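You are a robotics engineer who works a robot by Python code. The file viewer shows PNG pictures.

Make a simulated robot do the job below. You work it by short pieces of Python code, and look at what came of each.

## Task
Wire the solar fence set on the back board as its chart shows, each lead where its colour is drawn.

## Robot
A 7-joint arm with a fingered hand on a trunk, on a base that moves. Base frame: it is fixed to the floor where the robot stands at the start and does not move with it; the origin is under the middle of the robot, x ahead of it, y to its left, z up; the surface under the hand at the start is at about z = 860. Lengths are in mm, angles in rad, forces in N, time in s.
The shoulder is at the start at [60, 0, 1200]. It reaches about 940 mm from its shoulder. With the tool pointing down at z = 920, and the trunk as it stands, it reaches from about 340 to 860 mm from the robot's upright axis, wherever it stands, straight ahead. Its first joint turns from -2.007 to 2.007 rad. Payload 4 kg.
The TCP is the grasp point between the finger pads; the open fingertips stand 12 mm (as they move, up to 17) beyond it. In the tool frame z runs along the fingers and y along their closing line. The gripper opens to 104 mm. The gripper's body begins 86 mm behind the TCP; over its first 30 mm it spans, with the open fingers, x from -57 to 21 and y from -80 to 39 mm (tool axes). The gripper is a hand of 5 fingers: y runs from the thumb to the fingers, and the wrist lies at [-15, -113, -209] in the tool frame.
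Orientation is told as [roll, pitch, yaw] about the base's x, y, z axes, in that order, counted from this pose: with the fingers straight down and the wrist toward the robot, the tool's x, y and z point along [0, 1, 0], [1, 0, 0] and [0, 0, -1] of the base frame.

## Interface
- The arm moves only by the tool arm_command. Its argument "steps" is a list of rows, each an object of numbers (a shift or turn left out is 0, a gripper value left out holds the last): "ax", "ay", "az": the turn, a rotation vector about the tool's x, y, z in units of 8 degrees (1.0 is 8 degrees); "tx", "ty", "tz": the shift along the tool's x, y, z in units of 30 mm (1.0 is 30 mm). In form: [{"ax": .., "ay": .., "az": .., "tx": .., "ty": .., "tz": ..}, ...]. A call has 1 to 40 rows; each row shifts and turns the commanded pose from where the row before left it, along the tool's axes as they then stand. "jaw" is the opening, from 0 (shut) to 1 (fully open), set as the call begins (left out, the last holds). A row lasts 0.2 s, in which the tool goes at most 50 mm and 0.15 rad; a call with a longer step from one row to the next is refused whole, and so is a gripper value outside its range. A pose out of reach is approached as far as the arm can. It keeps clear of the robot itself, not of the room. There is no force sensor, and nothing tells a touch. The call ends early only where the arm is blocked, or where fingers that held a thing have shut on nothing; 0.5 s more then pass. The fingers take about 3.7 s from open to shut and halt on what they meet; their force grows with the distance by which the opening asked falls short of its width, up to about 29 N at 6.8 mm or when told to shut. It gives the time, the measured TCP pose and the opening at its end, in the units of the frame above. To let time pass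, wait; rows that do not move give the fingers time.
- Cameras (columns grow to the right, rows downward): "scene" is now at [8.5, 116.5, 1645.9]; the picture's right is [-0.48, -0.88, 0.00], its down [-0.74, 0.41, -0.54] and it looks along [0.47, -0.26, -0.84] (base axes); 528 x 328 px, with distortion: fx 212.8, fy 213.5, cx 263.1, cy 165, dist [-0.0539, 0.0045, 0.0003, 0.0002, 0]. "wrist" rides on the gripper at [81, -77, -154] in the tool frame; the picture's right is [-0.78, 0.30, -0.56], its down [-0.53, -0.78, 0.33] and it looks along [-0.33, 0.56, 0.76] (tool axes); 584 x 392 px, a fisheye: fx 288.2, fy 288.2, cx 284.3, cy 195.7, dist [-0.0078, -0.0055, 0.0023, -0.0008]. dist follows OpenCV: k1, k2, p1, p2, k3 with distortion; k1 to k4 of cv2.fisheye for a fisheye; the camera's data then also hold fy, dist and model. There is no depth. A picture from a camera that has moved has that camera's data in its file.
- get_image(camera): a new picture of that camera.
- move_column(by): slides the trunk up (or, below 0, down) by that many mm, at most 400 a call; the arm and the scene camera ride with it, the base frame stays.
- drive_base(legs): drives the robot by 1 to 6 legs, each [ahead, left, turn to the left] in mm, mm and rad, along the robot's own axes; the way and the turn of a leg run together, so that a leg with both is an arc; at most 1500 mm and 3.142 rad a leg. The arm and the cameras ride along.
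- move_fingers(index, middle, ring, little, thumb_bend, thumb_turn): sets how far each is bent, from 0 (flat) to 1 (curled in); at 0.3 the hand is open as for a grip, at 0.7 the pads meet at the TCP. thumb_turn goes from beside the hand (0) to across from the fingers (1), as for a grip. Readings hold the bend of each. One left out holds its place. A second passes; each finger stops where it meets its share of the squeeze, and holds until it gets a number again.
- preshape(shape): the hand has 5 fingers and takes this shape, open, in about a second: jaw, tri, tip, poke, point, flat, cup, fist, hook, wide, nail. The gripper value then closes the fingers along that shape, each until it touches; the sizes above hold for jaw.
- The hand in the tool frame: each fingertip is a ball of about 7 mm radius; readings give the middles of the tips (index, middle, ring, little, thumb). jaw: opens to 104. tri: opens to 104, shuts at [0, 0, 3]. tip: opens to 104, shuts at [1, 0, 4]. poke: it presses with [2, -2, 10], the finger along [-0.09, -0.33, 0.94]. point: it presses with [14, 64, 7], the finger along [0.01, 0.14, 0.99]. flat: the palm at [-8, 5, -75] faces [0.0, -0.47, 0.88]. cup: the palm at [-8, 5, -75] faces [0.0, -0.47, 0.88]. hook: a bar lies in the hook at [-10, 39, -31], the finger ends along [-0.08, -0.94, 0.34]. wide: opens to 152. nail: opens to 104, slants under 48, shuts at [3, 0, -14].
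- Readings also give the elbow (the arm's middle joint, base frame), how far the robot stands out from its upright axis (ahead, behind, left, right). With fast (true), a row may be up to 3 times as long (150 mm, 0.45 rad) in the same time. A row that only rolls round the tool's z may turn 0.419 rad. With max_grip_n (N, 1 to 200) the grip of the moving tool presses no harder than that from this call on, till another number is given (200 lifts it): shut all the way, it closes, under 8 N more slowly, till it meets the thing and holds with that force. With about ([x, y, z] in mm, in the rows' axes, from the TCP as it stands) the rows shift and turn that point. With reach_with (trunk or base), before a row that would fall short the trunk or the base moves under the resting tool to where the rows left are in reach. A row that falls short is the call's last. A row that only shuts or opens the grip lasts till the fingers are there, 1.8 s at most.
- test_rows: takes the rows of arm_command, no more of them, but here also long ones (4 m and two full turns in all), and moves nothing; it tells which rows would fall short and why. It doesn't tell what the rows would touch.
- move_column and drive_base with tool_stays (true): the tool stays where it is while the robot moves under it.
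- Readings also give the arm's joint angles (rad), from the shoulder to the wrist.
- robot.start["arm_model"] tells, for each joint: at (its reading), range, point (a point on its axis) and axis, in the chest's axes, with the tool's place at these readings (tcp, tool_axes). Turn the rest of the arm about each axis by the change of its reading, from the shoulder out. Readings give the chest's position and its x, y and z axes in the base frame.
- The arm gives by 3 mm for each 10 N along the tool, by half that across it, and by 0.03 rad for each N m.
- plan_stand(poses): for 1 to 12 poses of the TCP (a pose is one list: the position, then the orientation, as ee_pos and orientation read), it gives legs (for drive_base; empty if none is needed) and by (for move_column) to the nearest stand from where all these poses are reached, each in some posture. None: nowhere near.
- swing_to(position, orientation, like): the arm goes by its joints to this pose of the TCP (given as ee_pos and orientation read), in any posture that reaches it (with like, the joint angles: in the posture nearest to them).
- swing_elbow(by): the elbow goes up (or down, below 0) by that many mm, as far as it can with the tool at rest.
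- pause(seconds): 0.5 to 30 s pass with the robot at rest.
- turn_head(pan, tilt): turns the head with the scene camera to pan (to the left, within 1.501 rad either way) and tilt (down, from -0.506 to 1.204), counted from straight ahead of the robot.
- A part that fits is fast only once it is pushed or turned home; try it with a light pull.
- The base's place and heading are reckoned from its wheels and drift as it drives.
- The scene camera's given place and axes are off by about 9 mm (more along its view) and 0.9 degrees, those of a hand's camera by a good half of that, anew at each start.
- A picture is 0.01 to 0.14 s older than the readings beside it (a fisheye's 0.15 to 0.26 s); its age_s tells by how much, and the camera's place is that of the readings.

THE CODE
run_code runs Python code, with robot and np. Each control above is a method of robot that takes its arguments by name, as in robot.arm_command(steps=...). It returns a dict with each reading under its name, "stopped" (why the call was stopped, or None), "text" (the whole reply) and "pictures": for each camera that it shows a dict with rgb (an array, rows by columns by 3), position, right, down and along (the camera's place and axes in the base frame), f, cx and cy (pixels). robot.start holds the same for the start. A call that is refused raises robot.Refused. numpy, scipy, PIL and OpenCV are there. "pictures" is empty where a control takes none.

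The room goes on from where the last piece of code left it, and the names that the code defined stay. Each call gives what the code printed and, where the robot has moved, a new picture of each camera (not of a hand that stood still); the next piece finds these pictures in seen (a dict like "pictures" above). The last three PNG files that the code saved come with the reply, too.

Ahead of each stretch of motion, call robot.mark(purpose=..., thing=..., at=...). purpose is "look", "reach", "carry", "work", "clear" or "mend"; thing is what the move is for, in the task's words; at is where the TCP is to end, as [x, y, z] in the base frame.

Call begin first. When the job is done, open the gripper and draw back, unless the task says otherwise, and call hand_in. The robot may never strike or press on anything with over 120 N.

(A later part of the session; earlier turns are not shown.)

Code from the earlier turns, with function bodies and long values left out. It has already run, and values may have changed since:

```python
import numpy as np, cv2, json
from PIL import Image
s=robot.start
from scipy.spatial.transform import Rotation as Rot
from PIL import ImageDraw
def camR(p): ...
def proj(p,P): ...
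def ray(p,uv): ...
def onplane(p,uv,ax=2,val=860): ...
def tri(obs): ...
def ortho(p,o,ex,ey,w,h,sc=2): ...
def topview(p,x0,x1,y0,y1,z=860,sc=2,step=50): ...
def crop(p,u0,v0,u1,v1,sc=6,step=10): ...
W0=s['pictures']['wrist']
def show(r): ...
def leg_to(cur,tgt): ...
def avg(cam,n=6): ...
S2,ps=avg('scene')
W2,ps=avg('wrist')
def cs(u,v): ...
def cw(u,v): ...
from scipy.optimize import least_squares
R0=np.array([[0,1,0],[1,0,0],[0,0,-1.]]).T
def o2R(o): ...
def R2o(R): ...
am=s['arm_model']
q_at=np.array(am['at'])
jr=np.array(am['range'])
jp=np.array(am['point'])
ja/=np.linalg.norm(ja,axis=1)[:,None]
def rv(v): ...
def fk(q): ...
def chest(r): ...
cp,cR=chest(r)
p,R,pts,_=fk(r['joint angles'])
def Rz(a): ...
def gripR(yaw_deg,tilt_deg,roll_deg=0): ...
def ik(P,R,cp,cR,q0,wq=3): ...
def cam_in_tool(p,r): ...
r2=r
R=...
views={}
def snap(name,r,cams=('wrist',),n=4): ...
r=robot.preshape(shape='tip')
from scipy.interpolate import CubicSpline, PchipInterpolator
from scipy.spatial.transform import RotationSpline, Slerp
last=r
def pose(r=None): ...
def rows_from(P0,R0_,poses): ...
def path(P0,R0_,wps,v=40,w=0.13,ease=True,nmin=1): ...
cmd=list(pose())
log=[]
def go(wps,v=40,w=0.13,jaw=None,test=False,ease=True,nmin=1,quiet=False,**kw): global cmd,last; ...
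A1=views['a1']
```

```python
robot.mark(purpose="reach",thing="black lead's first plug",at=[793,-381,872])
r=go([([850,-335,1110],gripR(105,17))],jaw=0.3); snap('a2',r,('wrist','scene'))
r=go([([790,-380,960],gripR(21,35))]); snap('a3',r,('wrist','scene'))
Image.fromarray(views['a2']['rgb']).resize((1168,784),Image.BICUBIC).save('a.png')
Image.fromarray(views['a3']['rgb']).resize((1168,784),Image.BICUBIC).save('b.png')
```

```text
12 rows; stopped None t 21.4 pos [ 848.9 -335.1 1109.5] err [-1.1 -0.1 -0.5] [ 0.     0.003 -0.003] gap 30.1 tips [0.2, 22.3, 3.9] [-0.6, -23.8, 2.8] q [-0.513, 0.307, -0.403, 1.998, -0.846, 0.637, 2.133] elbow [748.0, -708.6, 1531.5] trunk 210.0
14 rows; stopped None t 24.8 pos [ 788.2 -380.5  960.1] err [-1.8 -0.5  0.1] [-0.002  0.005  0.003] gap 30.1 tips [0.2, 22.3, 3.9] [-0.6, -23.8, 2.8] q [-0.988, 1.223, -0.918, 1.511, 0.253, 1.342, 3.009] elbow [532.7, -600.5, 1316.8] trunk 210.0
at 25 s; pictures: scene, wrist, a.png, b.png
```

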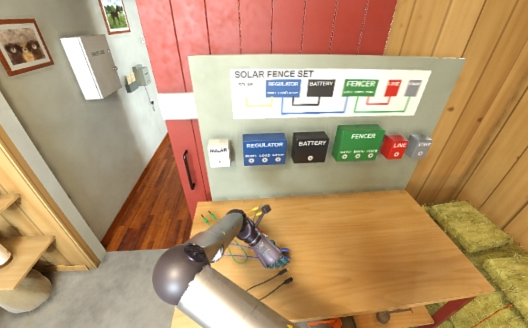

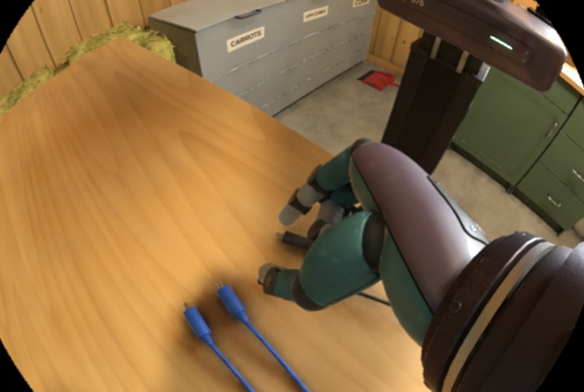

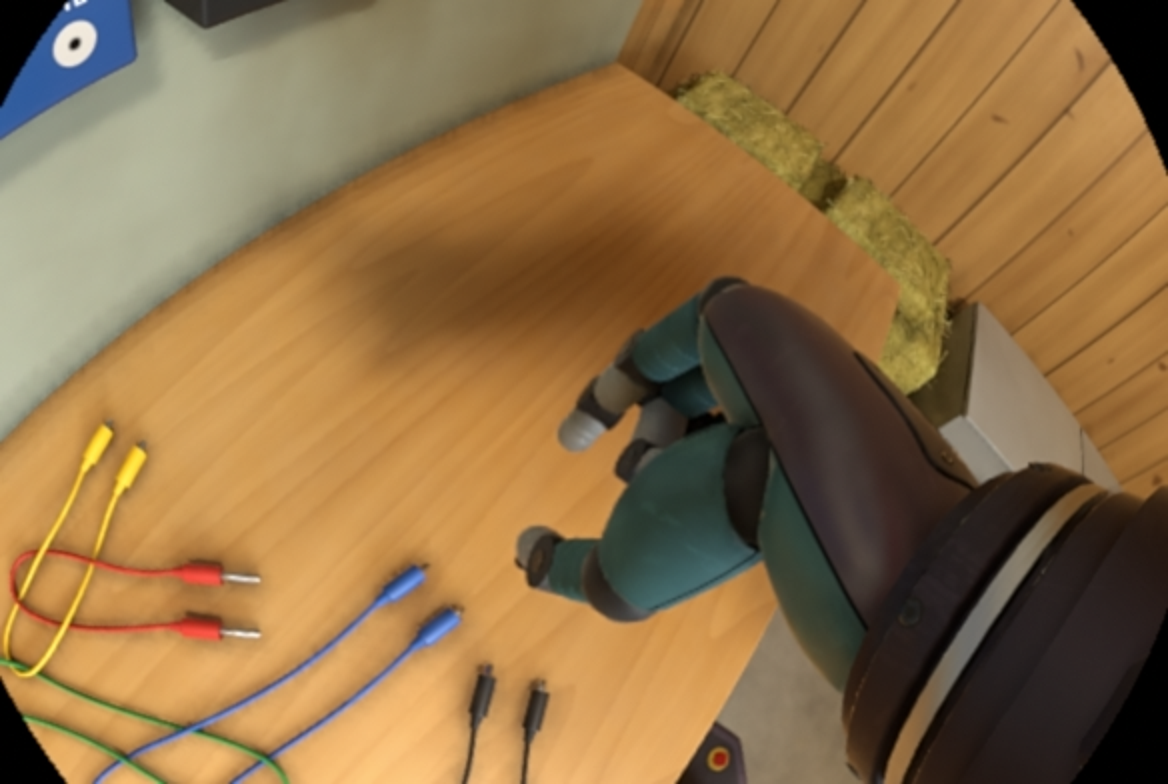

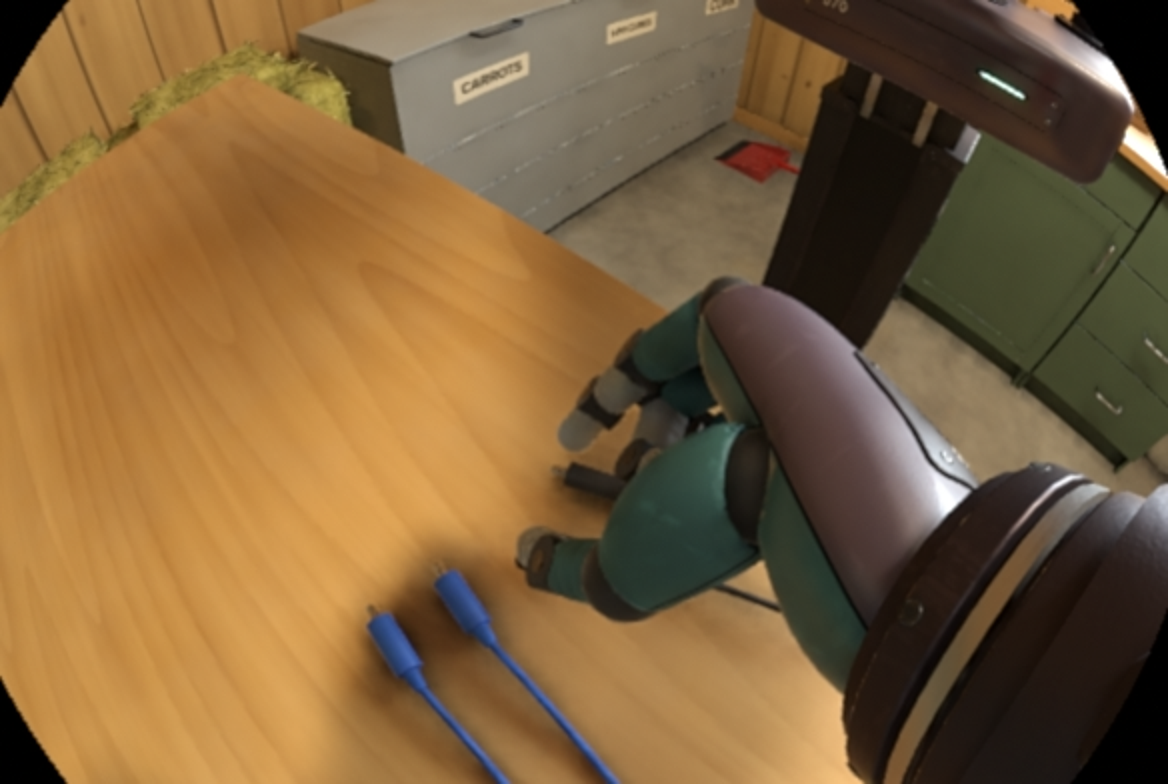

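```python
def tcam(p): return cam_in_tool(p,p['r'])
for k in ['a0','a1','a2','a3']: print(k,tcam(views[k])[0],Rot.from_matrix(tcam(views[k])[1]).as_rotvec())
def ov_tips(p,box,sc=10,rad=(7,7)):
    im=crop(p,*box,sc=sc); d=ImageDraw.Draw(im); P,R=p.get('P',None),p.get('R',None)
    if P is None: P,R=pose(p['r'])
    for i,rr in zip((0,4),rad):
        c=P+R@np.array(p['r']['fingertips'][i]); v=c-p['position']; v/=np.linalg.norm(v); a=np.cross(v,[0,0,1]);a/=np.linalg.norm(a);b=np.cross(v,a)
        t=np.linspace(0,2*np.pi,40); uv=proj(p,c+rr*(np.cos(t)[:,None]*a+np.sin(t)[:,None]*b))
        d.line([tuple(x) for x in (uv-box[:2]+.5)*sc],fill=(255,0,0))
    return im
def hcat(ims):
    W=sum(i.width for i in ims);H=max(i.height for i in ims);o=Image.new('RGB',(W,H));x=0
    for i in ims:o.paste(i,(x,0));x+=i.width
    return o
def vcat(ims):
    W=max(i.width for i in ims);H=sum(i.height for i in ims);o=Image.new('RGB',(W,H));y=0
    for i in ims:o.paste(i,(0,y));y+=i.height
    return o
hcat([ov_tips(views[k],(245,190,325,305),9) for k in('a2','a3')]).save('a.png')
hcat([ov_tips(views['a1'],(275,150,335,210),12),ov_tips(views['a1'],(220,295,280,355),12)]).save('b.png')
vcat([topview(views[k],400,1650,-650,100,sc=0.8,step=100) for k in('a1','a2','a3')]).save('c.png')
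```

```text
a0 [  80.287  -77.016 -155.754] [-0.674  0.673  2.507]
a1 [  80.379  -76.811 -155.908] [-0.674  0.672  2.508]
a2 [  81.939  -77.552 -154.625] [-0.676  0.674  2.507]
a3 [  83.281  -75.388 -155.42 ] [-0.672  0.671  2.509]
at 25 s; pictures: a.png, b.png, c.png
```

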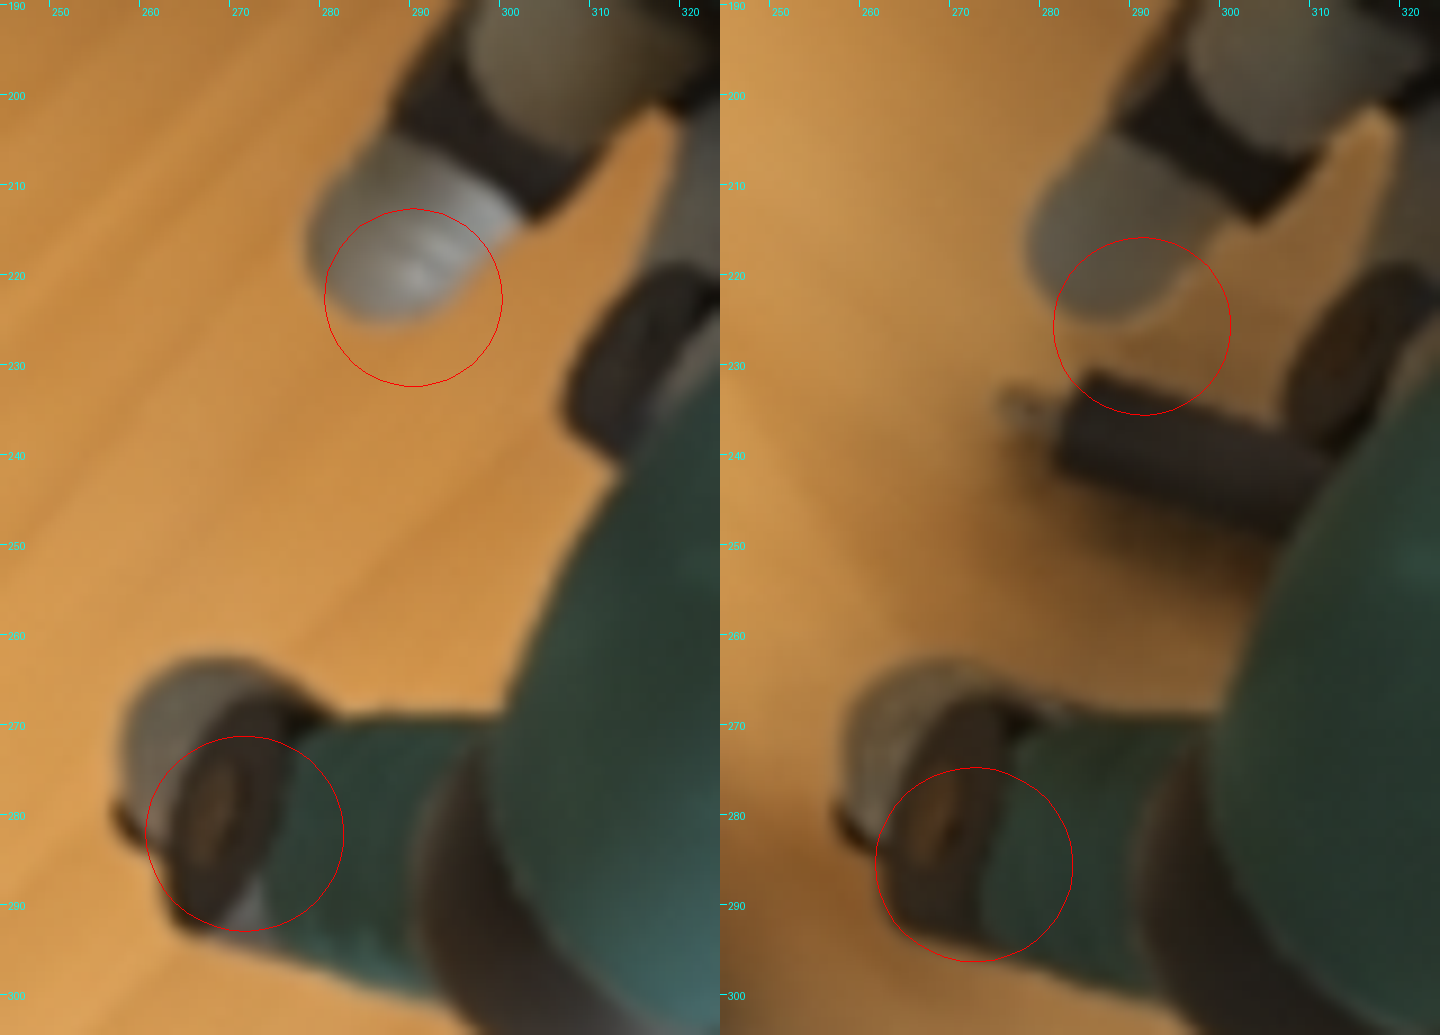

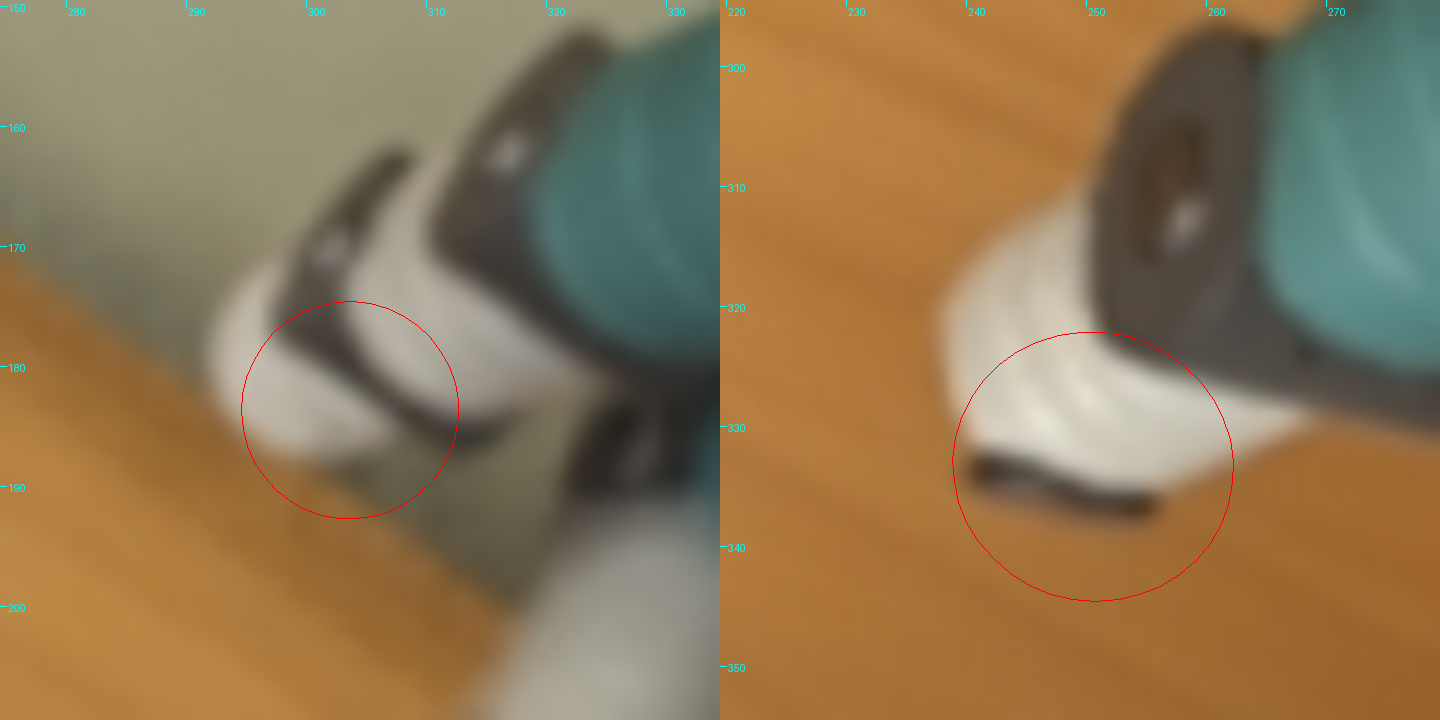

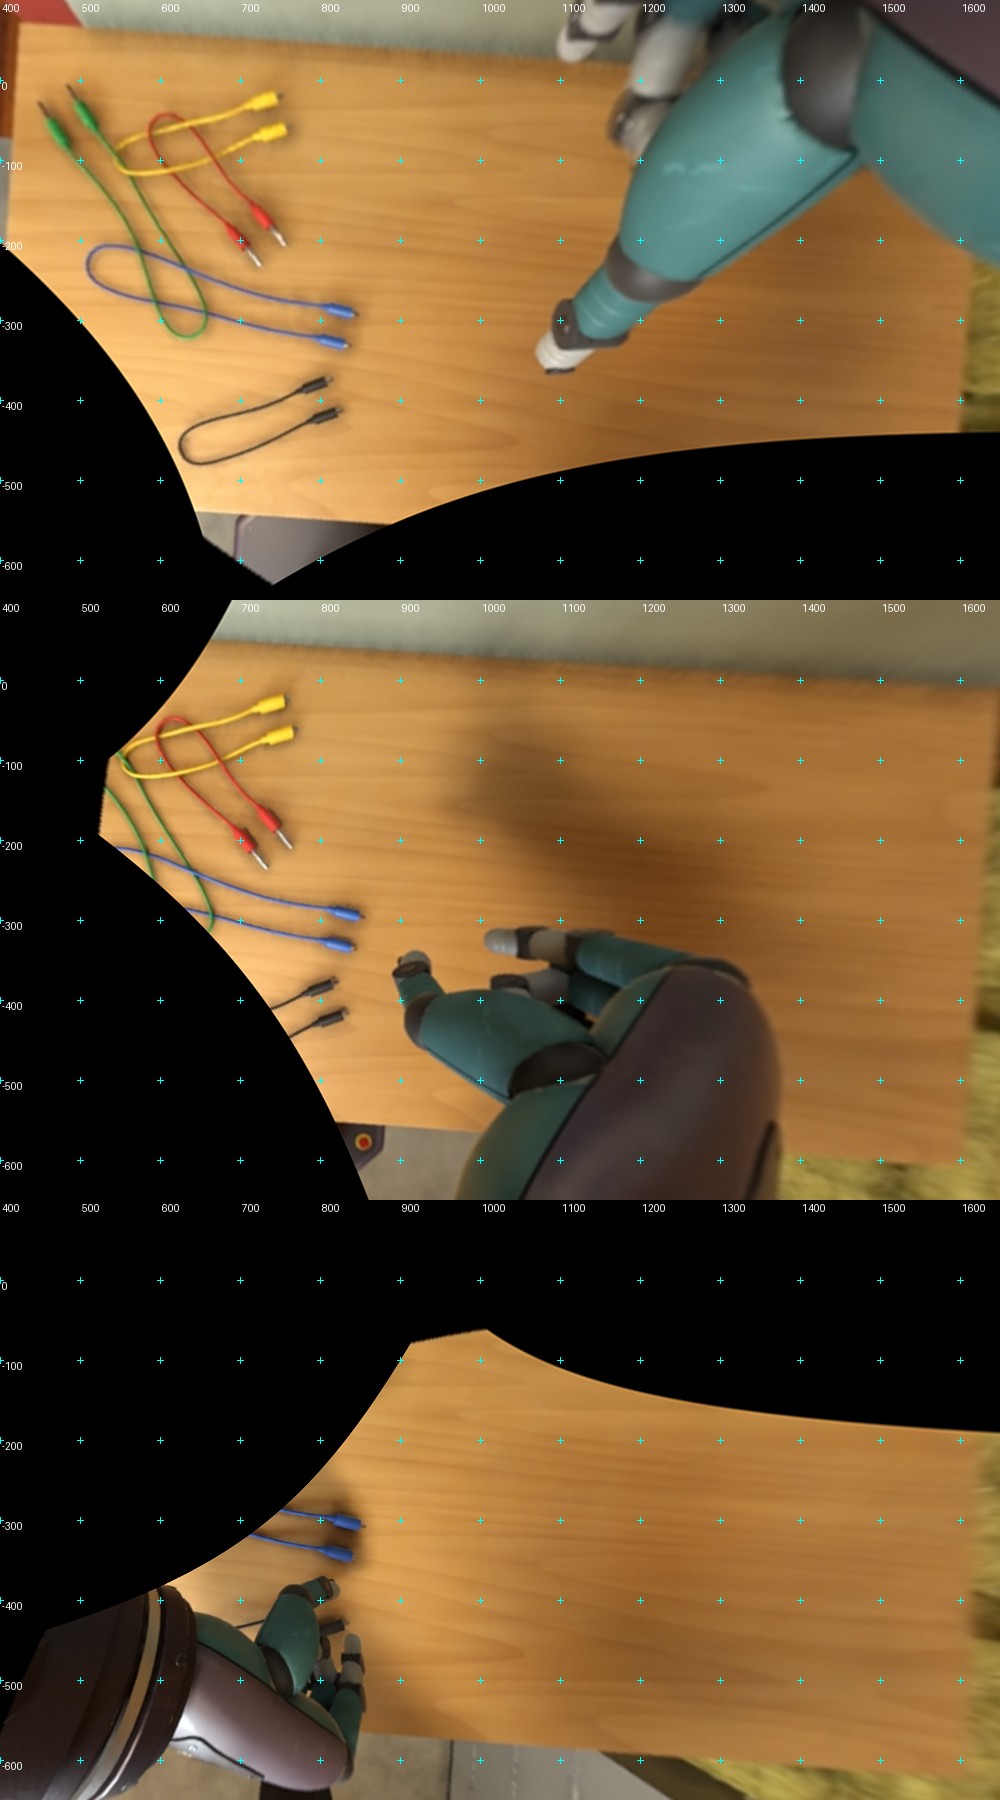

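```python
print(last['pictures'].keys())
for p in [views['a3'],seen['wrist']]+[robot.get_image(camera='wrist')['pictures']['wrist'] for _ in range(3)]+list(last['pictures'].values()):
    print(p['position'],p['right'],p['along'],p['age_s'])
g=robot.get_image(camera='wrist'); print(g.keys())
print(cmd[0]+cmd[1]@np.array([81,-77,-154.]))
P,R=pose(); print(P+R@np.array([81,-77,-154.]))
for k in ['a0','a1','a2','a3']:
    rr=views[k]['r']; cp,cR=chest(rr); p,R,pts,_=fk(rr['joint angles']); print(k,cp,cp+cR@p,rr['ee_pos'],R2o(cR@R),rr['orientation'],rr['robot x, y, heading'],views[k+'s']['position'],views[k+'s']['along'])
print(np.abs(views['a3']['rgb'].astype(float)-seen['wrist']['rgb']).mean())
print(cv2.phaseCorrelate(cv2.cvtColor(views['a3']['rgb'][:130,100:480],cv2.COLOR_RGB2GRAY).astype(float),cv2.cvtColor(seen['wrist']['rgb'][:130,100:480],cv2.COLOR_RGB2GRAY).astype(float)))
```

```text
dict_keys([])
[ 742.4 -317.4 1135.3] [-0.784 -0.621  0.014] [ 0.349 -0.46  -0.817] 0.226
[ 742.4 -317.4 1135.3] [-0.784 -0.621  0.014] [ 0.349 -0.46  -0.817] 0.226
[ 742.4 -317.4 1135.3] [-0.784 -0.621  0.014] [ 0.349 -0.46  -0.817] 0.226
[ 742.4 -317.4 1135.3] [-0.784 -0.621  0.014] [ 0.349 -0.46  -0.817] 0.226
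[ 742.4 -317.4 1135.3] [-0.784 -0.621  0.014] [ 0.349 -0.46  -0.817] 0.226
dict_keys(['stopped', 'text', 'taken', 'pictures'])
[ 741.886 -315.991 1132.609]
[ 740.821 -316.283 1132.835]
a0 [ 787.6 -859.7 1199.2] [ 907.17  -327.18  1245.579] [908.4, -325.6, 1244.9] [-0.     0.003  1.501] [-0.002, 0.004, 1.5] [790.4, -860.9, 1.499] [ 648.  -810.7 1681.7] [ 0.141  0.813 -0.565]
a1 [ 787.6 -859.8 1199.2] [ 907.266 -327.197 1246.798] [908.6, -326.0, 1245.3] [-0.001 -0.001  1.501] [-0.002, 0.002, 1.5] [790.2, -860.6, 1.499] [ 648.1 -810.9 1681.8] [ 0.141  0.813 -0.565]
a2 [ 787.1 -859.7 1199.2] [ 848.554 -336.7   1110.303] [848.9, -335.1, 1109.5] [0.299 0.002 0.259] [0.298, 0.003, 0.259] [790.2, -860.7, 1.499] [ 647.4 -810.7 1681.7] [ 0.142  0.813 -0.565]
a3 [ 786.9 -860.3 1197.2] [ 789.815 -383.032  959.976] [788.2, -380.5, 960.1] [ 0.607  0.004 -1.202] [0.605, 0.0, -1.201] [790.2, -860.7, 1.499] [ 645.9 -810.  1680.6] [ 0.142  0.813 -0.565]
5.482038020687727
((0.015579553147972547, 0.5088090667599374), 0.9872382897888625)
at 25 s; pictures: none, as the robot has not moved
```

```python
r=robot.pause(seconds=0.5); print(r['text']); last=r
p=robot.get_image(camera='wrist')['pictures']['wrist']; print(p['position'],cam_in_tool(p,r))
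```

```text
t: 25.3
ee_pos: [788.1, -380.5, 960.5]
orientation: [0.605, 0.0, -1.201]
finger_gap: 30.1
shape: tip
bend: [0.57, 0.93, 0.95, 0.96, 0.57, 1.0]
fingertips: [[0.2, 22.3, 3.9], [-9.6, -4.1, -46.6], [-24.2, -7.1, -54.9], [-37.1, -8.3, -61.4], [-0.6, -23.8, 2.8]]
joint angles: [-0.988, 1.222, -0.918, 1.511, 0.251, 1.342, 3.007]
elbow: [532.6, -601.2, 1318.7]
trunk travel left (down, up): [-780.0, 210.0]
robot x, y, heading: [790.2, -860.7, 1.499]
stands out: [583.0, 276.0, 354.0, 276.0]
chest position: [786.9, -860.2, 1197.2]
chest axes: [[0.0711, 0.9975, -0.0015], [-0.9975, 0.0711, -0.0018], [-0.0017, 0.0016, 1.0]]
head pan, tilt: [-0.101, 0.599]
[ 742.3 -317.4 1135.7] (array([  83.281,  -75.388, -155.42 ]), array([[-0.777, -0.534, -0.334],
       [ 0.296, -0.778,  0.555],
       [-0.555,  0.332,  0.762]]))
at 25 s; pictures: scene, wrist
```

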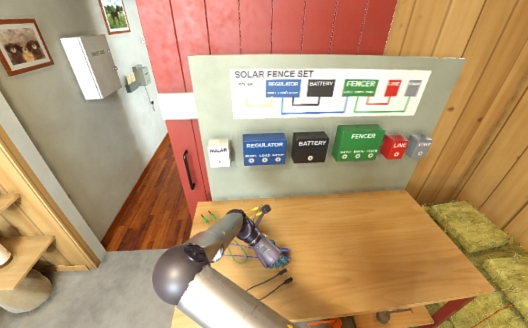

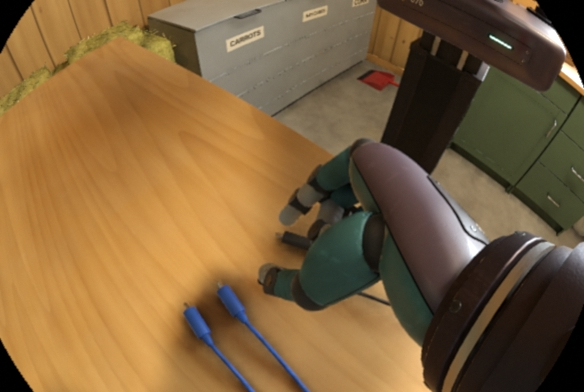

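```python
W0['r']={k:v for k,v in s.items() if k not in('pictures',)}; W2['r']={k:v for k,v in r2.items() if k!='pictures'}
views['w0']=W0;views['w2']=W2
C0t=np.array([81.3,-76.9,-154.4]); C0R=Rot.from_matrix([tcam(views[k])[1] for k in['w0','w2','a0','a2','a3']]).mean().as_matrix()
def woodmask(p):
    hsv=cv2.cvtColor(p['rgb'],cv2.COLOR_RGB2HSV).astype(int)
    m=(hsv[...,0]>=11)&(hsv[...,0]<=19)&(hsv[...,1]>95)&(hsv[...,2]>60)&(hsv[...,2]<253)
    m=m.astype(np.uint8); m[:2]=0;m[-2:]=0;m[:,:2]=0;m[:,-2:]=0
    return cv2.erode(m,np.ones((7,7),np.uint8))
def ontable(X,Y,mg=15):
    a=np.radians(-3.8);u=(X-400)*np.cos(a)+(Y+530)*np.sin(a);v=-(X-400)*np.sin(a)+(Y+530)*np.cos(a)
    return (u>mg)&(u<1185-mg)&(v>mg)&(v<590-mg)
def hp_ortho(p,z,box=(400,1640,-640,80),res=1.5,s1=2.5,s2=9):
    X,Y=np.meshgrid(np.arange(box[0],box[1],res),np.arange(box[3],box[2],-res))
    m=proj(p,np.stack([X,Y,np.full_like(X,z)],-1)).astype(np.float32)
    L=np.log(p['rgb'].astype(np.float32)@np.array([.2,.5,.3],np.float32)+5)
    I=cv2.remap(L,m[...,0],m[...,1],cv2.INTER_CUBIC); M=cv2.remap(woodmask(p).astype(np.float32),m[...,0],m[...,1],cv2.INTER_LINEAR)>.99
    M&=ontable(X,Y); Mf=M.astype(np.float32)
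    def nb(s): return cv2.GaussianBlur(I*Mf,(0,0),s/res)/(cv2.GaussianBlur(Mf,(0,0),s/res)+1e-6)
    H=(nb(s1)-nb(s2)); M2=cv2.GaussianBlur(Mf,(0,0),s2/res*.7)>.93
    H=H-cv2.GaussianBlur(H*M2,(0,0),s2/res)
    return H*M2,M2,X,Y
vcat([Image.fromarray(np.clip(128+hp_ortho(views[k],860)[0]*8000,0,255).astype(np.uint8)) for k in('a1','a2','a3')]).save('a.png')
```

```text
at 25 s; pictures: a.png
```

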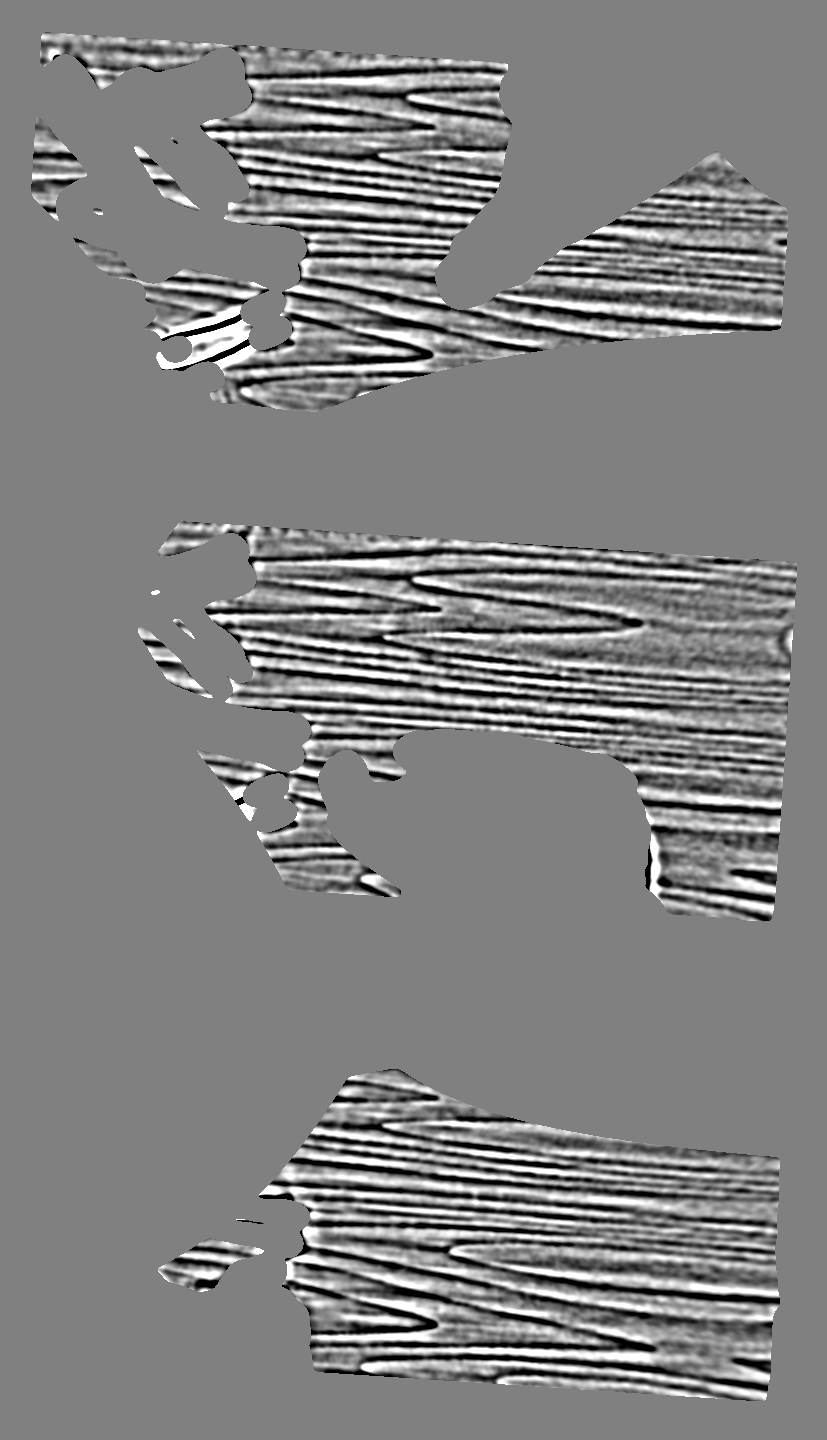

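```python
from scipy.sparse import lil_matrix
def rod(v): return cv2.Rodrigues(np.asarray(v,float))[0]
views['s2']=S2; S2['r']=W2['r']
grp={'w0':'O','w2':'P','s2':'P'}
for k in views:
    if k not in grp: grp[k]='A'
GC={'O':np.array([0,0,0.]),'P':np.array([870,-984,0.]),'A':np.array([790,-860,0.])}
ST={'cw':np.zeros(6),'cs':np.zeros(6),'zt':np.array([860.])}
for g in GC: ST['g'+g]=np.zeros(3)
def prior_pose(k):
    p=views[k]
    if 'prior' not in p:
        if p['model']=='fisheye':
            Pe,Re=pose(p['r']); Rc=camR(p)@C0R.T
            R=Rot.from_matrix([Re,Rc]).mean().as_matrix(); Pc=p['position']-R@C0t
            p['prior']=((Pe+Pc)/2,R)
        else: p['prior']=(np.array(p['position']),camR(p))
    return p['prior']
def g2w(g,P,R,st=None):
    st=st or ST; d=st['g'+g]; G=rod([0,0,d[2]/1000]); return G@(P-GC[g])+GC[g]+[d[0],d[1],0],G@R
def w2g(g,P,R):
    d=ST['g'+g]; G=rod([0,0,-d[2]/1000]); return G@(P-GC[g]-[d[0],d[1],0])+GC[g],G@R
def V(k,st=None):
    st=st or ST; p=views[k]; P,R=prior_pose(k); d=st.get('v'+k,np.zeros(6))
    P,R=g2w(grp[k],P+d[:3],rod(d[3:]/1000)@R,st); q=dict(p)
    if p['model']=='fisheye':
        c=st['cw']; pos=P+R@(C0t+c[:3]); Rc=R@C0R@rod(c[3:]/1000); q['P']=P;q['R']=R
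    else:
        c=st['cs']; pos=P+R@c[:3]; Rc=R@rod(c[3:]/1000)
    q.update(position=pos,right=Rc[:,0],down=Rc[:,1],along=Rc[:,2],Rc=Rc); return q
def TV(p,st=None):
    st=st or ST; c=st['cw']; Rc=C0R@rod(c[3:]/1000); q=dict(p); q.update(position=C0t+c[:3],right=Rc[:,0],down=Rc[:,1],along=Rc[:,2],Rc=Rc,P=np.zeros(3),R=np.eye(3)); return q
def camR(p):
    if 'Rc' in p: return p['Rc']
    M=np.array([p['right'],p['down'],p['along']]).T
    u,_,vt=np.linalg.svd(M); return u@vt
def crays(p,uv):
    uv=np.asarray(uv,float).reshape(-1,2); d=p['dist']
    x=(uv[:,0]-p['cx'])/p['f']; y=(uv[:,1]-p['cy'])/p['fy']
    if p['model']=='fisheye':
        td=np.hypot(x,y)+1e-12; th=td
        for _ in range(12): th=td/(1+d[0]*th**2+d[1]*th**4+d[2]*th**6+d[3]*th**8)
        return np.stack([np.sin(th)*x/td,np.sin(th)*y/td,np.cos(th)],-1)
    a,b=x,y
    for _ in range(25):
        r2=a*a+b*b;k=1+d[0]*r2+d[1]*r2**2+d[4]*r2**3
        a,b=(x-(2*d[2]*a*b+d[3]*(r2+2*a*a)))/k,(y-(d[2]*(r2+2*b*b)+2*d[3]*a*b))/k
    v=np.stack([a,b,np.ones_like(a)],-1); return v/np.linalg.norm(v,axis=1)[:,None]
def hitz(q,cr,z):
    v=cr@camR(q).T; return q['position']+v*((z-q['position'][2])/v[:,2])[:,None]
PTS=[]   # (name, view, uv, sigma)
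PZ={}    # name -> height over table
PAIRS={} # (i,j)->(rays_i,rays_j,L)
TIPS=[]  # (tool xyz, uv, sigma)
EXTRA=[] # (deps, fn)
def factors(vs):
    F=[]
    def vd(k): return ['v'+k,'g'+grp[k],'cw' if views[k]['model']=='fisheye' else 'cs']
    F.append((['cw'],lambda st:st['cw']/[4,4,4,8,8,8])); F.append((['cs'],lambda st:st['cs']/[7,7,10,14,14,14])); F.append((['zt'],lambda st:(st['zt']-860)/6))
    for g in set(grp[k] for k in vs): F.append((['g'+g],lambda st,g=g:st['g'+g]/(0.001 if g=='A' else 15)))
    for k in vs:
        ST.setdefault('v'+k,np.zeros(6)); F.append((['v'+k],lambda st,k=k:st['v'+k]/SIGV))
    byv={}
    for nm,k,uv,sg in PTS:
        if k in vs: byv.setdefault(k,[]).append((nm,uv,sg))
    for k,l in byv.items():
        F.append((vd(k)+['p'+a[0] for a in l],lambda st,k=k,l=l:((proj(V(k,st),np.array([st['p'+a[0]] for a in l]))-np.array([a[1] for a in l]))/np.array([a[2] for a in l])[:,None]).ravel()))
    used=set(a[0] for l in byv.values() for a in l)
    for nm,(h,sg) in PZ.items():
        if nm in used: F.append((['p'+nm,'zt'],lambda st,nm=nm,h=h,sg=sg:(st['p'+nm][2:]-st['zt']-h)/sg))
    for (i,j),(ri,rj,L) in PAIRS.items():
        if i in vs and j in vs and len(ri):
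            F.append((list(set(vd(i)+vd(j)+['zt'])),lambda st,i=i,j=j,ri=ri,rj=rj,L=L:np.einsum('nij,nj->ni',L,(hitz(V(i,st),ri,st['zt'][0])-hitz(V(j,st),rj,st['zt'][0]))[:,:2]).ravel()))
    if TIPS: F.append((['cw'],lambda st:((proj(TV(W2,st),np.array([t[0] for t in TIPS]))-np.array([t[1] for t in TIPS]))/np.array([t[2] for t in TIPS])[:,None]).ravel()))
    return F+EXTRA
SIGV=np.array([.7,.7,.7,1.6,1.6,1.6])
def solve(vs=None,iters=5,free=None,verbose=True):
    global COV,OFF
    vs=vs or [k for k in views if any(t[1]==k for t in PTS) or any(k in ij for ij in PAIRS)]
    F=factors(vs); keys=sorted(set(d for f in F for d in f[0]))
    if free is not None: keys=[k for k in keys if k in free]; F=[f for f in F if any(d in keys for d in f[0])]
    OFF={};n=0
    for k in keys: OFF[k]=n;n+=len(ST[k])
    for it in range(iters):
        H=np.zeros((n,n));b=np.zeros(n);chi=0;m=0
        for deps,fn in F:
            r0=np.atleast_1d(fn(ST)); idx=[];J=[]
            for d in dict.fromkeys(deps):
                if d not in OFF: continue
                for a in range(len(ST[d])):
                    ST[d][a]+=1e-3; J.append((fn(ST)-r0)/1e-3); ST[d][a]-=1e-3; idx.append(OFF[d]+a)
            J=np.array(J).T; w=1/(1+(r0/3)**2) if (len(deps)>2 and it>0) else np.ones(len(r0))
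            H[np.ix_(idx,idx)]+=J.T@(J*w[:,None]); b[idx]+=J.T@(w*r0); chi+=(w*r0*r0).sum(); m+=len(r0)
        dx=-np.linalg.solve(H+1e-8*np.eye(n),b)
        for k in keys: ST[k]=ST[k]+dx[OFF[k]:OFF[k]+len(ST[k])]
    COV=np.linalg.inv(H+1e-8*np.eye(n))
    if verbose: print('chi2/m',round(chi/m,2),m)
def rep(*ks):
    for k in ks: print(k,ST[k].round(2),'+-',np.sqrt(np.diag(COV))[OFF[k]:OFF[k]+len(ST[k])].round(2) if k in OFF else '')
def addpt(nm,k,uv,sg=0.5,z=None):
    global PTS
    PTS[:]=[t for t in PTS if not(t[0]==nm and t[1]==k)]
    PTS.append((nm,k,np.array(uv,float),sg))
    if 'p'+nm not in ST: ST['p'+nm]=onplane(V(k),uv,2,z if z else 865)
# plug body centroids
def plug_alpha(rgb,col):
    f=rgb.astype(float)+1; R,G,B=f[...,0],f[...,1],f[...,2]
    if col=='blue': return np.clip(((B-R)/(R+B)+.40)/.75,0,1)
    if col=='black': return np.clip(1-(R-B)/np.median(R-B),0,1)
    if col=='red': return np.clip((np.median(G/R)-G/R)/.40,0,1)
    if col=='green': return np.clip(((G-R)/(G+R)+.14)/.45,0,1)
    if col=='yellow': return np.clip((G-B-np.median(G-B))/70,0,1)
def plug_centroid(k,xy,col,z=867,rad=32):
    q=V(k); o=np.array([xy[0]-rad,xy[1]+rad,z]); im=ortho(q,o,[1,0,0],[0,-1,0],2*rad,2*rad,4)
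    m=(plug_alpha(im,col)>.5).astype(np.uint8); m=cv2.morphologyEx(m,cv2.MORPH_OPEN,cv2.getStructuringElement(cv2.MORPH_ELLIPSE,(41,41)))
    n,lab,stt,cen=cv2.connectedComponentsWithStats(m)
    if n<2: return None
    i=1+np.argmin(np.linalg.norm(cen[1:]-rad*4,axis=1)); c=o+np.array([cen[i][0]/4,-cen[i][1]/4,0]); return c,proj(q,c),stt[i][4]/16
P0s={'k1':('black',793,-381),'k2':('black',806,-419),'b1':('blue',826,-288),'b2':('blue',816,-328),'r1':('red',728,-172),'r2':('red',697,-197)}
for nm,(col,x,y) in P0s.items():
    for k in ['w0','w2','a1','a2','a3']:
        if (k=='a3' and col!='blue') or (k=='w0' and col=='black'): continue
        c=plug_centroid(k,(x,y),col)
        print(nm,k,c)
        if c: addpt(nm,k,c[1],0.6); PZ[nm]=(6.7,.5)
PZ['cFR']=(0,.5)
addpt('cFR','a2',(449,143.5),1.5);addpt('cFR','a3',(120.5,37),1.5);addpt('cFR','w0',(389.5,111),1.5)
TIPS[:]=[([0.2,22.3,3.9],(288.2,215.4),.8),([-.6,-23.8,2.8],(269.6,274.2),.8),([-.6,58.2,1.9],(300.8,178.8),.8),([-.5,-59.2,2.5],(249.8,323.5),1.2)]
solve(); rep('cw','zt','gO','gP','va1','va2','va3','pk1')
```

```text
k1 w2 (array([ 792.421, -385.533,  867.   ]), array([ 85.248, 201.168]), np.float64(409.3125))
k1 a1 (array([ 792.679, -381.398,  867.   ]), array([ 98.625, 283.248]), np.float64(375.3125))
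k1 a2 (array([ 799.039, -383.653,  867.   ]), array([240.586, 347.72 ]), np.float64(430.875))
k2 w2 (array([ 805.106, -423.116,  867.   ]), array([ 81.478, 222.059]), np.float64(369.0))
k2 a1 (array([ 805.462, -418.903,  867.   ]), array([ 97.359, 305.818]), np.float64(376.625))
k2 a2 (array([ 811.853, -420.9  ,  867.   ]), array([267.121, 354.917]), np.float64(436.5))
b1 w0 (array([ 818.315, -277.49 ,  867.   ]), array([294.122, 216.781]), np.float64(468.75))
b1 w2 (array([ 821.84 , -292.281,  867.   ]), array([121.196, 168.358]), np.float64(512.125))
b1 a1 (array([ 823.176, -289.193,  867.   ]), array([133.705, 245.272]), np.float64(462.0))
b1 a2 (array([ 830.278, -292.251,  867.   ]), array([201.103, 292.052]), np.float64(455.0625))
b1 a3 (array([ 828.181, -302.708,  867.   ]), array([197.56 , 323.173]), np.float64(504.625))
b2 w0 (array([ 810.65 , -315.992,  867.   ]), array([305.224, 227.257]), np.float64(463.75))
b2 w2 (array([ 812.105, -330.771,  867.   ]), array([107.543, 181.939]), np.float64(500.375))
b2 a1 (array([ 813.624, -327.346,  867.   ]), array([120.658, 261.489]), np.float64(441.0625))
b2 a2 (array([ 820.683, -330.395,  867.   ]), array([218.526, 313.727]), np.float64(458.375))
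b2 a3 (array([ 818.564, -340.479,  867.   ]), array([231.371, 301.595]), np.float64(499.0))
r1 w0 (array([ 714.445, -152.883,  867.   ]), array([234.752, 226.772]), np.float64(155.0625))
r1 w2 (array([ 726.073, -174.964,  867.   ]), array([113.594, 105.132]), np.float64(463.5))
r1 a1 (array([ 727.561, -172.689,  867.   ]), array([118.84 , 169.043]), np.float64(455.0625))
r1 a2 (array([ 735.042, -175.316,  867.   ]), array([ 99.532, 286.396]), np.float64(462.25))
r2 w0 (array([ 684.511, -178.475,  867.   ]), array([239.587, 244.87 ]), np.float64(137.625))
r2 w2 (array([ 696.501, -200.693,  867.   ]), array([ 96.534, 107.017]), np.float64(390.5))
r2 a1 (array([ 697.676, -198.017,  867.   ]), array([ 99.937, 171.88 ]), np.float64(403.8125))
r2 a2 (array([ 705.432, -200.91 ,  867.   ]), array([ 99.08 , 313.448]), np.float64(455.875))
chi2/m 0.33 121
cw [ -1.37  -4.1   -5.39 -10.33  -3.82   3.97] +- [0.91 0.98 1.08 3.53 2.82 4.44]
zt [857.47] +- [3.68]
gO [ 20.79 -10.19 -11.88] +- [3.1  5.12 5.86]
gP [ 0.35  1.47 -1.47] +- [4.02 1.95 5.6 ]
va1 [ 0.07  0.08  0.16  0.32  0.05 -0.13] +- [0.65 0.67 0.68 1.54 1.51 1.54]
va2 [ 0.07 -0.28  0.21 -0.39 -0.18  0.2 ] +- [0.6  0.6  0.67 1.52 1.52 1.51]
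va3 [-0.18  0.22 -0.08  0.11  0.17  0.15] +- [0.65 0.62 0.69 1.59 1.57 1.56]
pk1 [ 791.98 -389.57  864.12] +- [1.15 1.12 3.71]
at 25 s; pictures: none, as the robot has not moved
```

```python
PTS[:]=[t for t in PTS if not(t[0] in('r1','r2') and t[1]=='w0')]
HP={}
def get_hp(k,refresh=True):
    if refresh or k not in HP:
        q=V(k); z=ST['zt'][0]; HP[k]=(q,z)+hp_ortho(q,z,res=1.5,s1=2.2,s2=8)
    return HP[k]
def match_pair(i,j,pw=60,ph=36,maxn=60):
    qi,zi,Hi,Mi,X,Y=HP[i]; qj,zj,Hj,Mj,_,_=HP[j]; res=1.5
    Hj=Hj.astype(np.float32); M=cv2.erode((Mi&Mj).astype(np.uint8),np.ones((5,5),np.uint8))>0
    gyi,gxi=np.gradient(Hi); out=[]
    for y0 in range(4,Hi.shape[0]-ph-4,ph):
        for x0 in range(4,Hi.shape[1]-pw-4,pw):
            sl=(slice(y0,y0+ph),slice(x0,x0+pw)); m=M[sl]
            if m.mean()<.45: continue
            a=Hi[sl][m]; d=np.zeros(2)
            if np.abs(a).max()>.09: continue
            for it in range(8):
                Bp=cv2.getRectSubPix(Hj,(pw,ph),(x0+(pw-1)/2+d[0],y0+(ph-1)/2+d[1])); b=Bp[m]; gyj,gxj=np.gradient(Bp)
                g=a.std()/(b.std()+1e-9); Gi=np.stack([gxi[sl][m],gyi[sl][m]],1); Gj=g*np.stack([gxj[m],gyj[m]],1); G=(Gi+Gj)/2
                e=(a-a.mean())-g*(b-b.mean()); A=G.T@G; d=d+np.linalg.solve(A+np.eye(2)*A.trace()*.002,G.T@e)
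                if np.abs(d).max()>6: break
            cc=np.corrcoef(a,b)[0,1]
            if cc<.85 or np.abs(d).max()>6: continue
            A=(Gi.T@Gj+Gj.T@Gi)/2; ev,U=np.linalg.eigh(A); ev=np.maximum(ev-.004*ev.max(),1e-5*ev.max())
            C=U@np.diag(e.var()*40/ev)@U.T*res**2; C=np.diag([1,-1])@C@np.diag([1,-1])
            wt=(G**2).sum(1); c=np.array([(X[sl][m]*wt).sum(),(Y[sl][m]*wt).sum()])/wt.sum()
            for q in(qi,qj):
                u0=proj(q,[c[0],c[1],zi]); Jm=np.linalg.inv(np.array([proj(q,[c[0]+1,c[1],zi])-u0,proj(q,[c[0],c[1]+1,zi])-u0]).T); C=C+.1**2*Jm@Jm.T
            out.append((proj(qi,[c[0],c[1],zi]),proj(qj,[c[0]+d[0]*res,c[1]-d[1]*res,zj]),np.linalg.inv(np.linalg.cholesky(C))))
    if len(out)>=3: PAIRS[(i,j)]=(crays(qi,[o[0] for o in out]),crays(qj,[o[1] for o in out]),np.array([o[2] for o in out]))
    return len(out)
solve()
ws=['w0','w2','a1','a2','a3']
for rep_ in range(2):
    for k in ws: get_hp(k)
    print([(i,j,match_pair(i,j)) for a,i in enumerate(ws) for j in ws[a+1:]])
    solve(); rep('cw','zt','gO','gP','va1','va2','va3','pk1')
```

```text
chi2/m 0.17 117
[('w0', 'w2', 27), ('w0', 'a1', 20), ('w0', 'a2', 31), ('w0', 'a3', 24), ('w2', 'a1', 37), ('w2', 'a2', 38), ('w2', 'a3', 44), ('a1', 'a2', 35), ('a1', 'a3', 39), ('a2', 'a3', 36)]
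chi2/m 0.26 779
cw [-0.81 -4.54 -5.1  -9.14 -1.37  1.27] +- [0.59 0.48 0.99 1.28 1.37 2.35]
zt [859.64] +- [1.69]
gO [ 15.04  -6.17 -10.11] +- [1.45 1.92 1.87]
gP [-0.56  2.35 -0.7 ] +- [1.47 1.13 1.87]
va1 [-0.18 -0.   -0.2  -0.49  1.34  0.  ] +- [0.51 0.59 0.43 1.08 1.   0.96]
va2 [-0.14 -0.09  0.08 -1.6  -0.31 -0.56] +- [0.45 0.46 0.37 1.   0.91 0.93]
va3 [ 0.29  0.1   0.2  -0.27 -0.92  0.59] +- [0.51 0.56 0.61 1.28 1.07 0.96]
pk1 [ 792.2  -389.84  866.3 ] +- [0.87 0.79 1.75]
[('w0', 'w2', 25), ('w0', 'a1', 19), ('w0', 'a2', 31), ('w0', 'a3', 24), ('w2', 'a1', 36), ('w2', 'a2', 35), ('w2', 'a3', 44), ('a1', 'a2', 34), ('a1', 'a3', 39), ('a2', 'a3', 35)]
chi2/m 0.26 761
cw [-0.72 -4.6  -5.15 -9.14 -1.08  1.58] +- [0.59 0.48 0.99 1.28 1.37 2.35]
zt [859.66] +- [1.69]
gO [14.9  -6.15 -9.92] +- [1.45 1.92 1.87]
gP [-0.57  2.26 -0.74] +- [1.47 1.13 1.87]
va1 [-0.19 -0.05 -0.17 -0.48  1.17 -0.06] +- [0.51 0.59 0.44 1.09 1.   0.96]
va2 [-0.13 -0.05  0.1  -1.56 -0.29 -0.54] +- [0.45 0.46 0.37 1.   0.91 0.93]
va3 [ 0.28  0.11  0.19 -0.12 -1.    0.68] +- [0.51 0.56 0.61 1.28 1.07 0.96]
pk1 [ 792.2  -389.78  866.32] +- [0.87 0.79 1.76]
at 25 s; pictures: none, as the robot has not moved
```

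```python
q=V('a2'); 
im=topview(q,650,1650,-40,80,z=859.7,sc=1.5,step=50); im2=topview(V('a1'),400,1400,-40,100,z=859.7,sc=1.5,step=50)
vcat([im,im2]).save('a.png')
hcat([crop(views['a1'],185,0,275,70,8),crop(views['a1'],315,90,355,130,8),crop(views['a2'],15,0,65,50,10)]).save('b.png')
crop(views['a3s'],200,60,440,175,7).save('c.png')
```

```text
at 25 s; pictures: a.png, b.png, c.png
```

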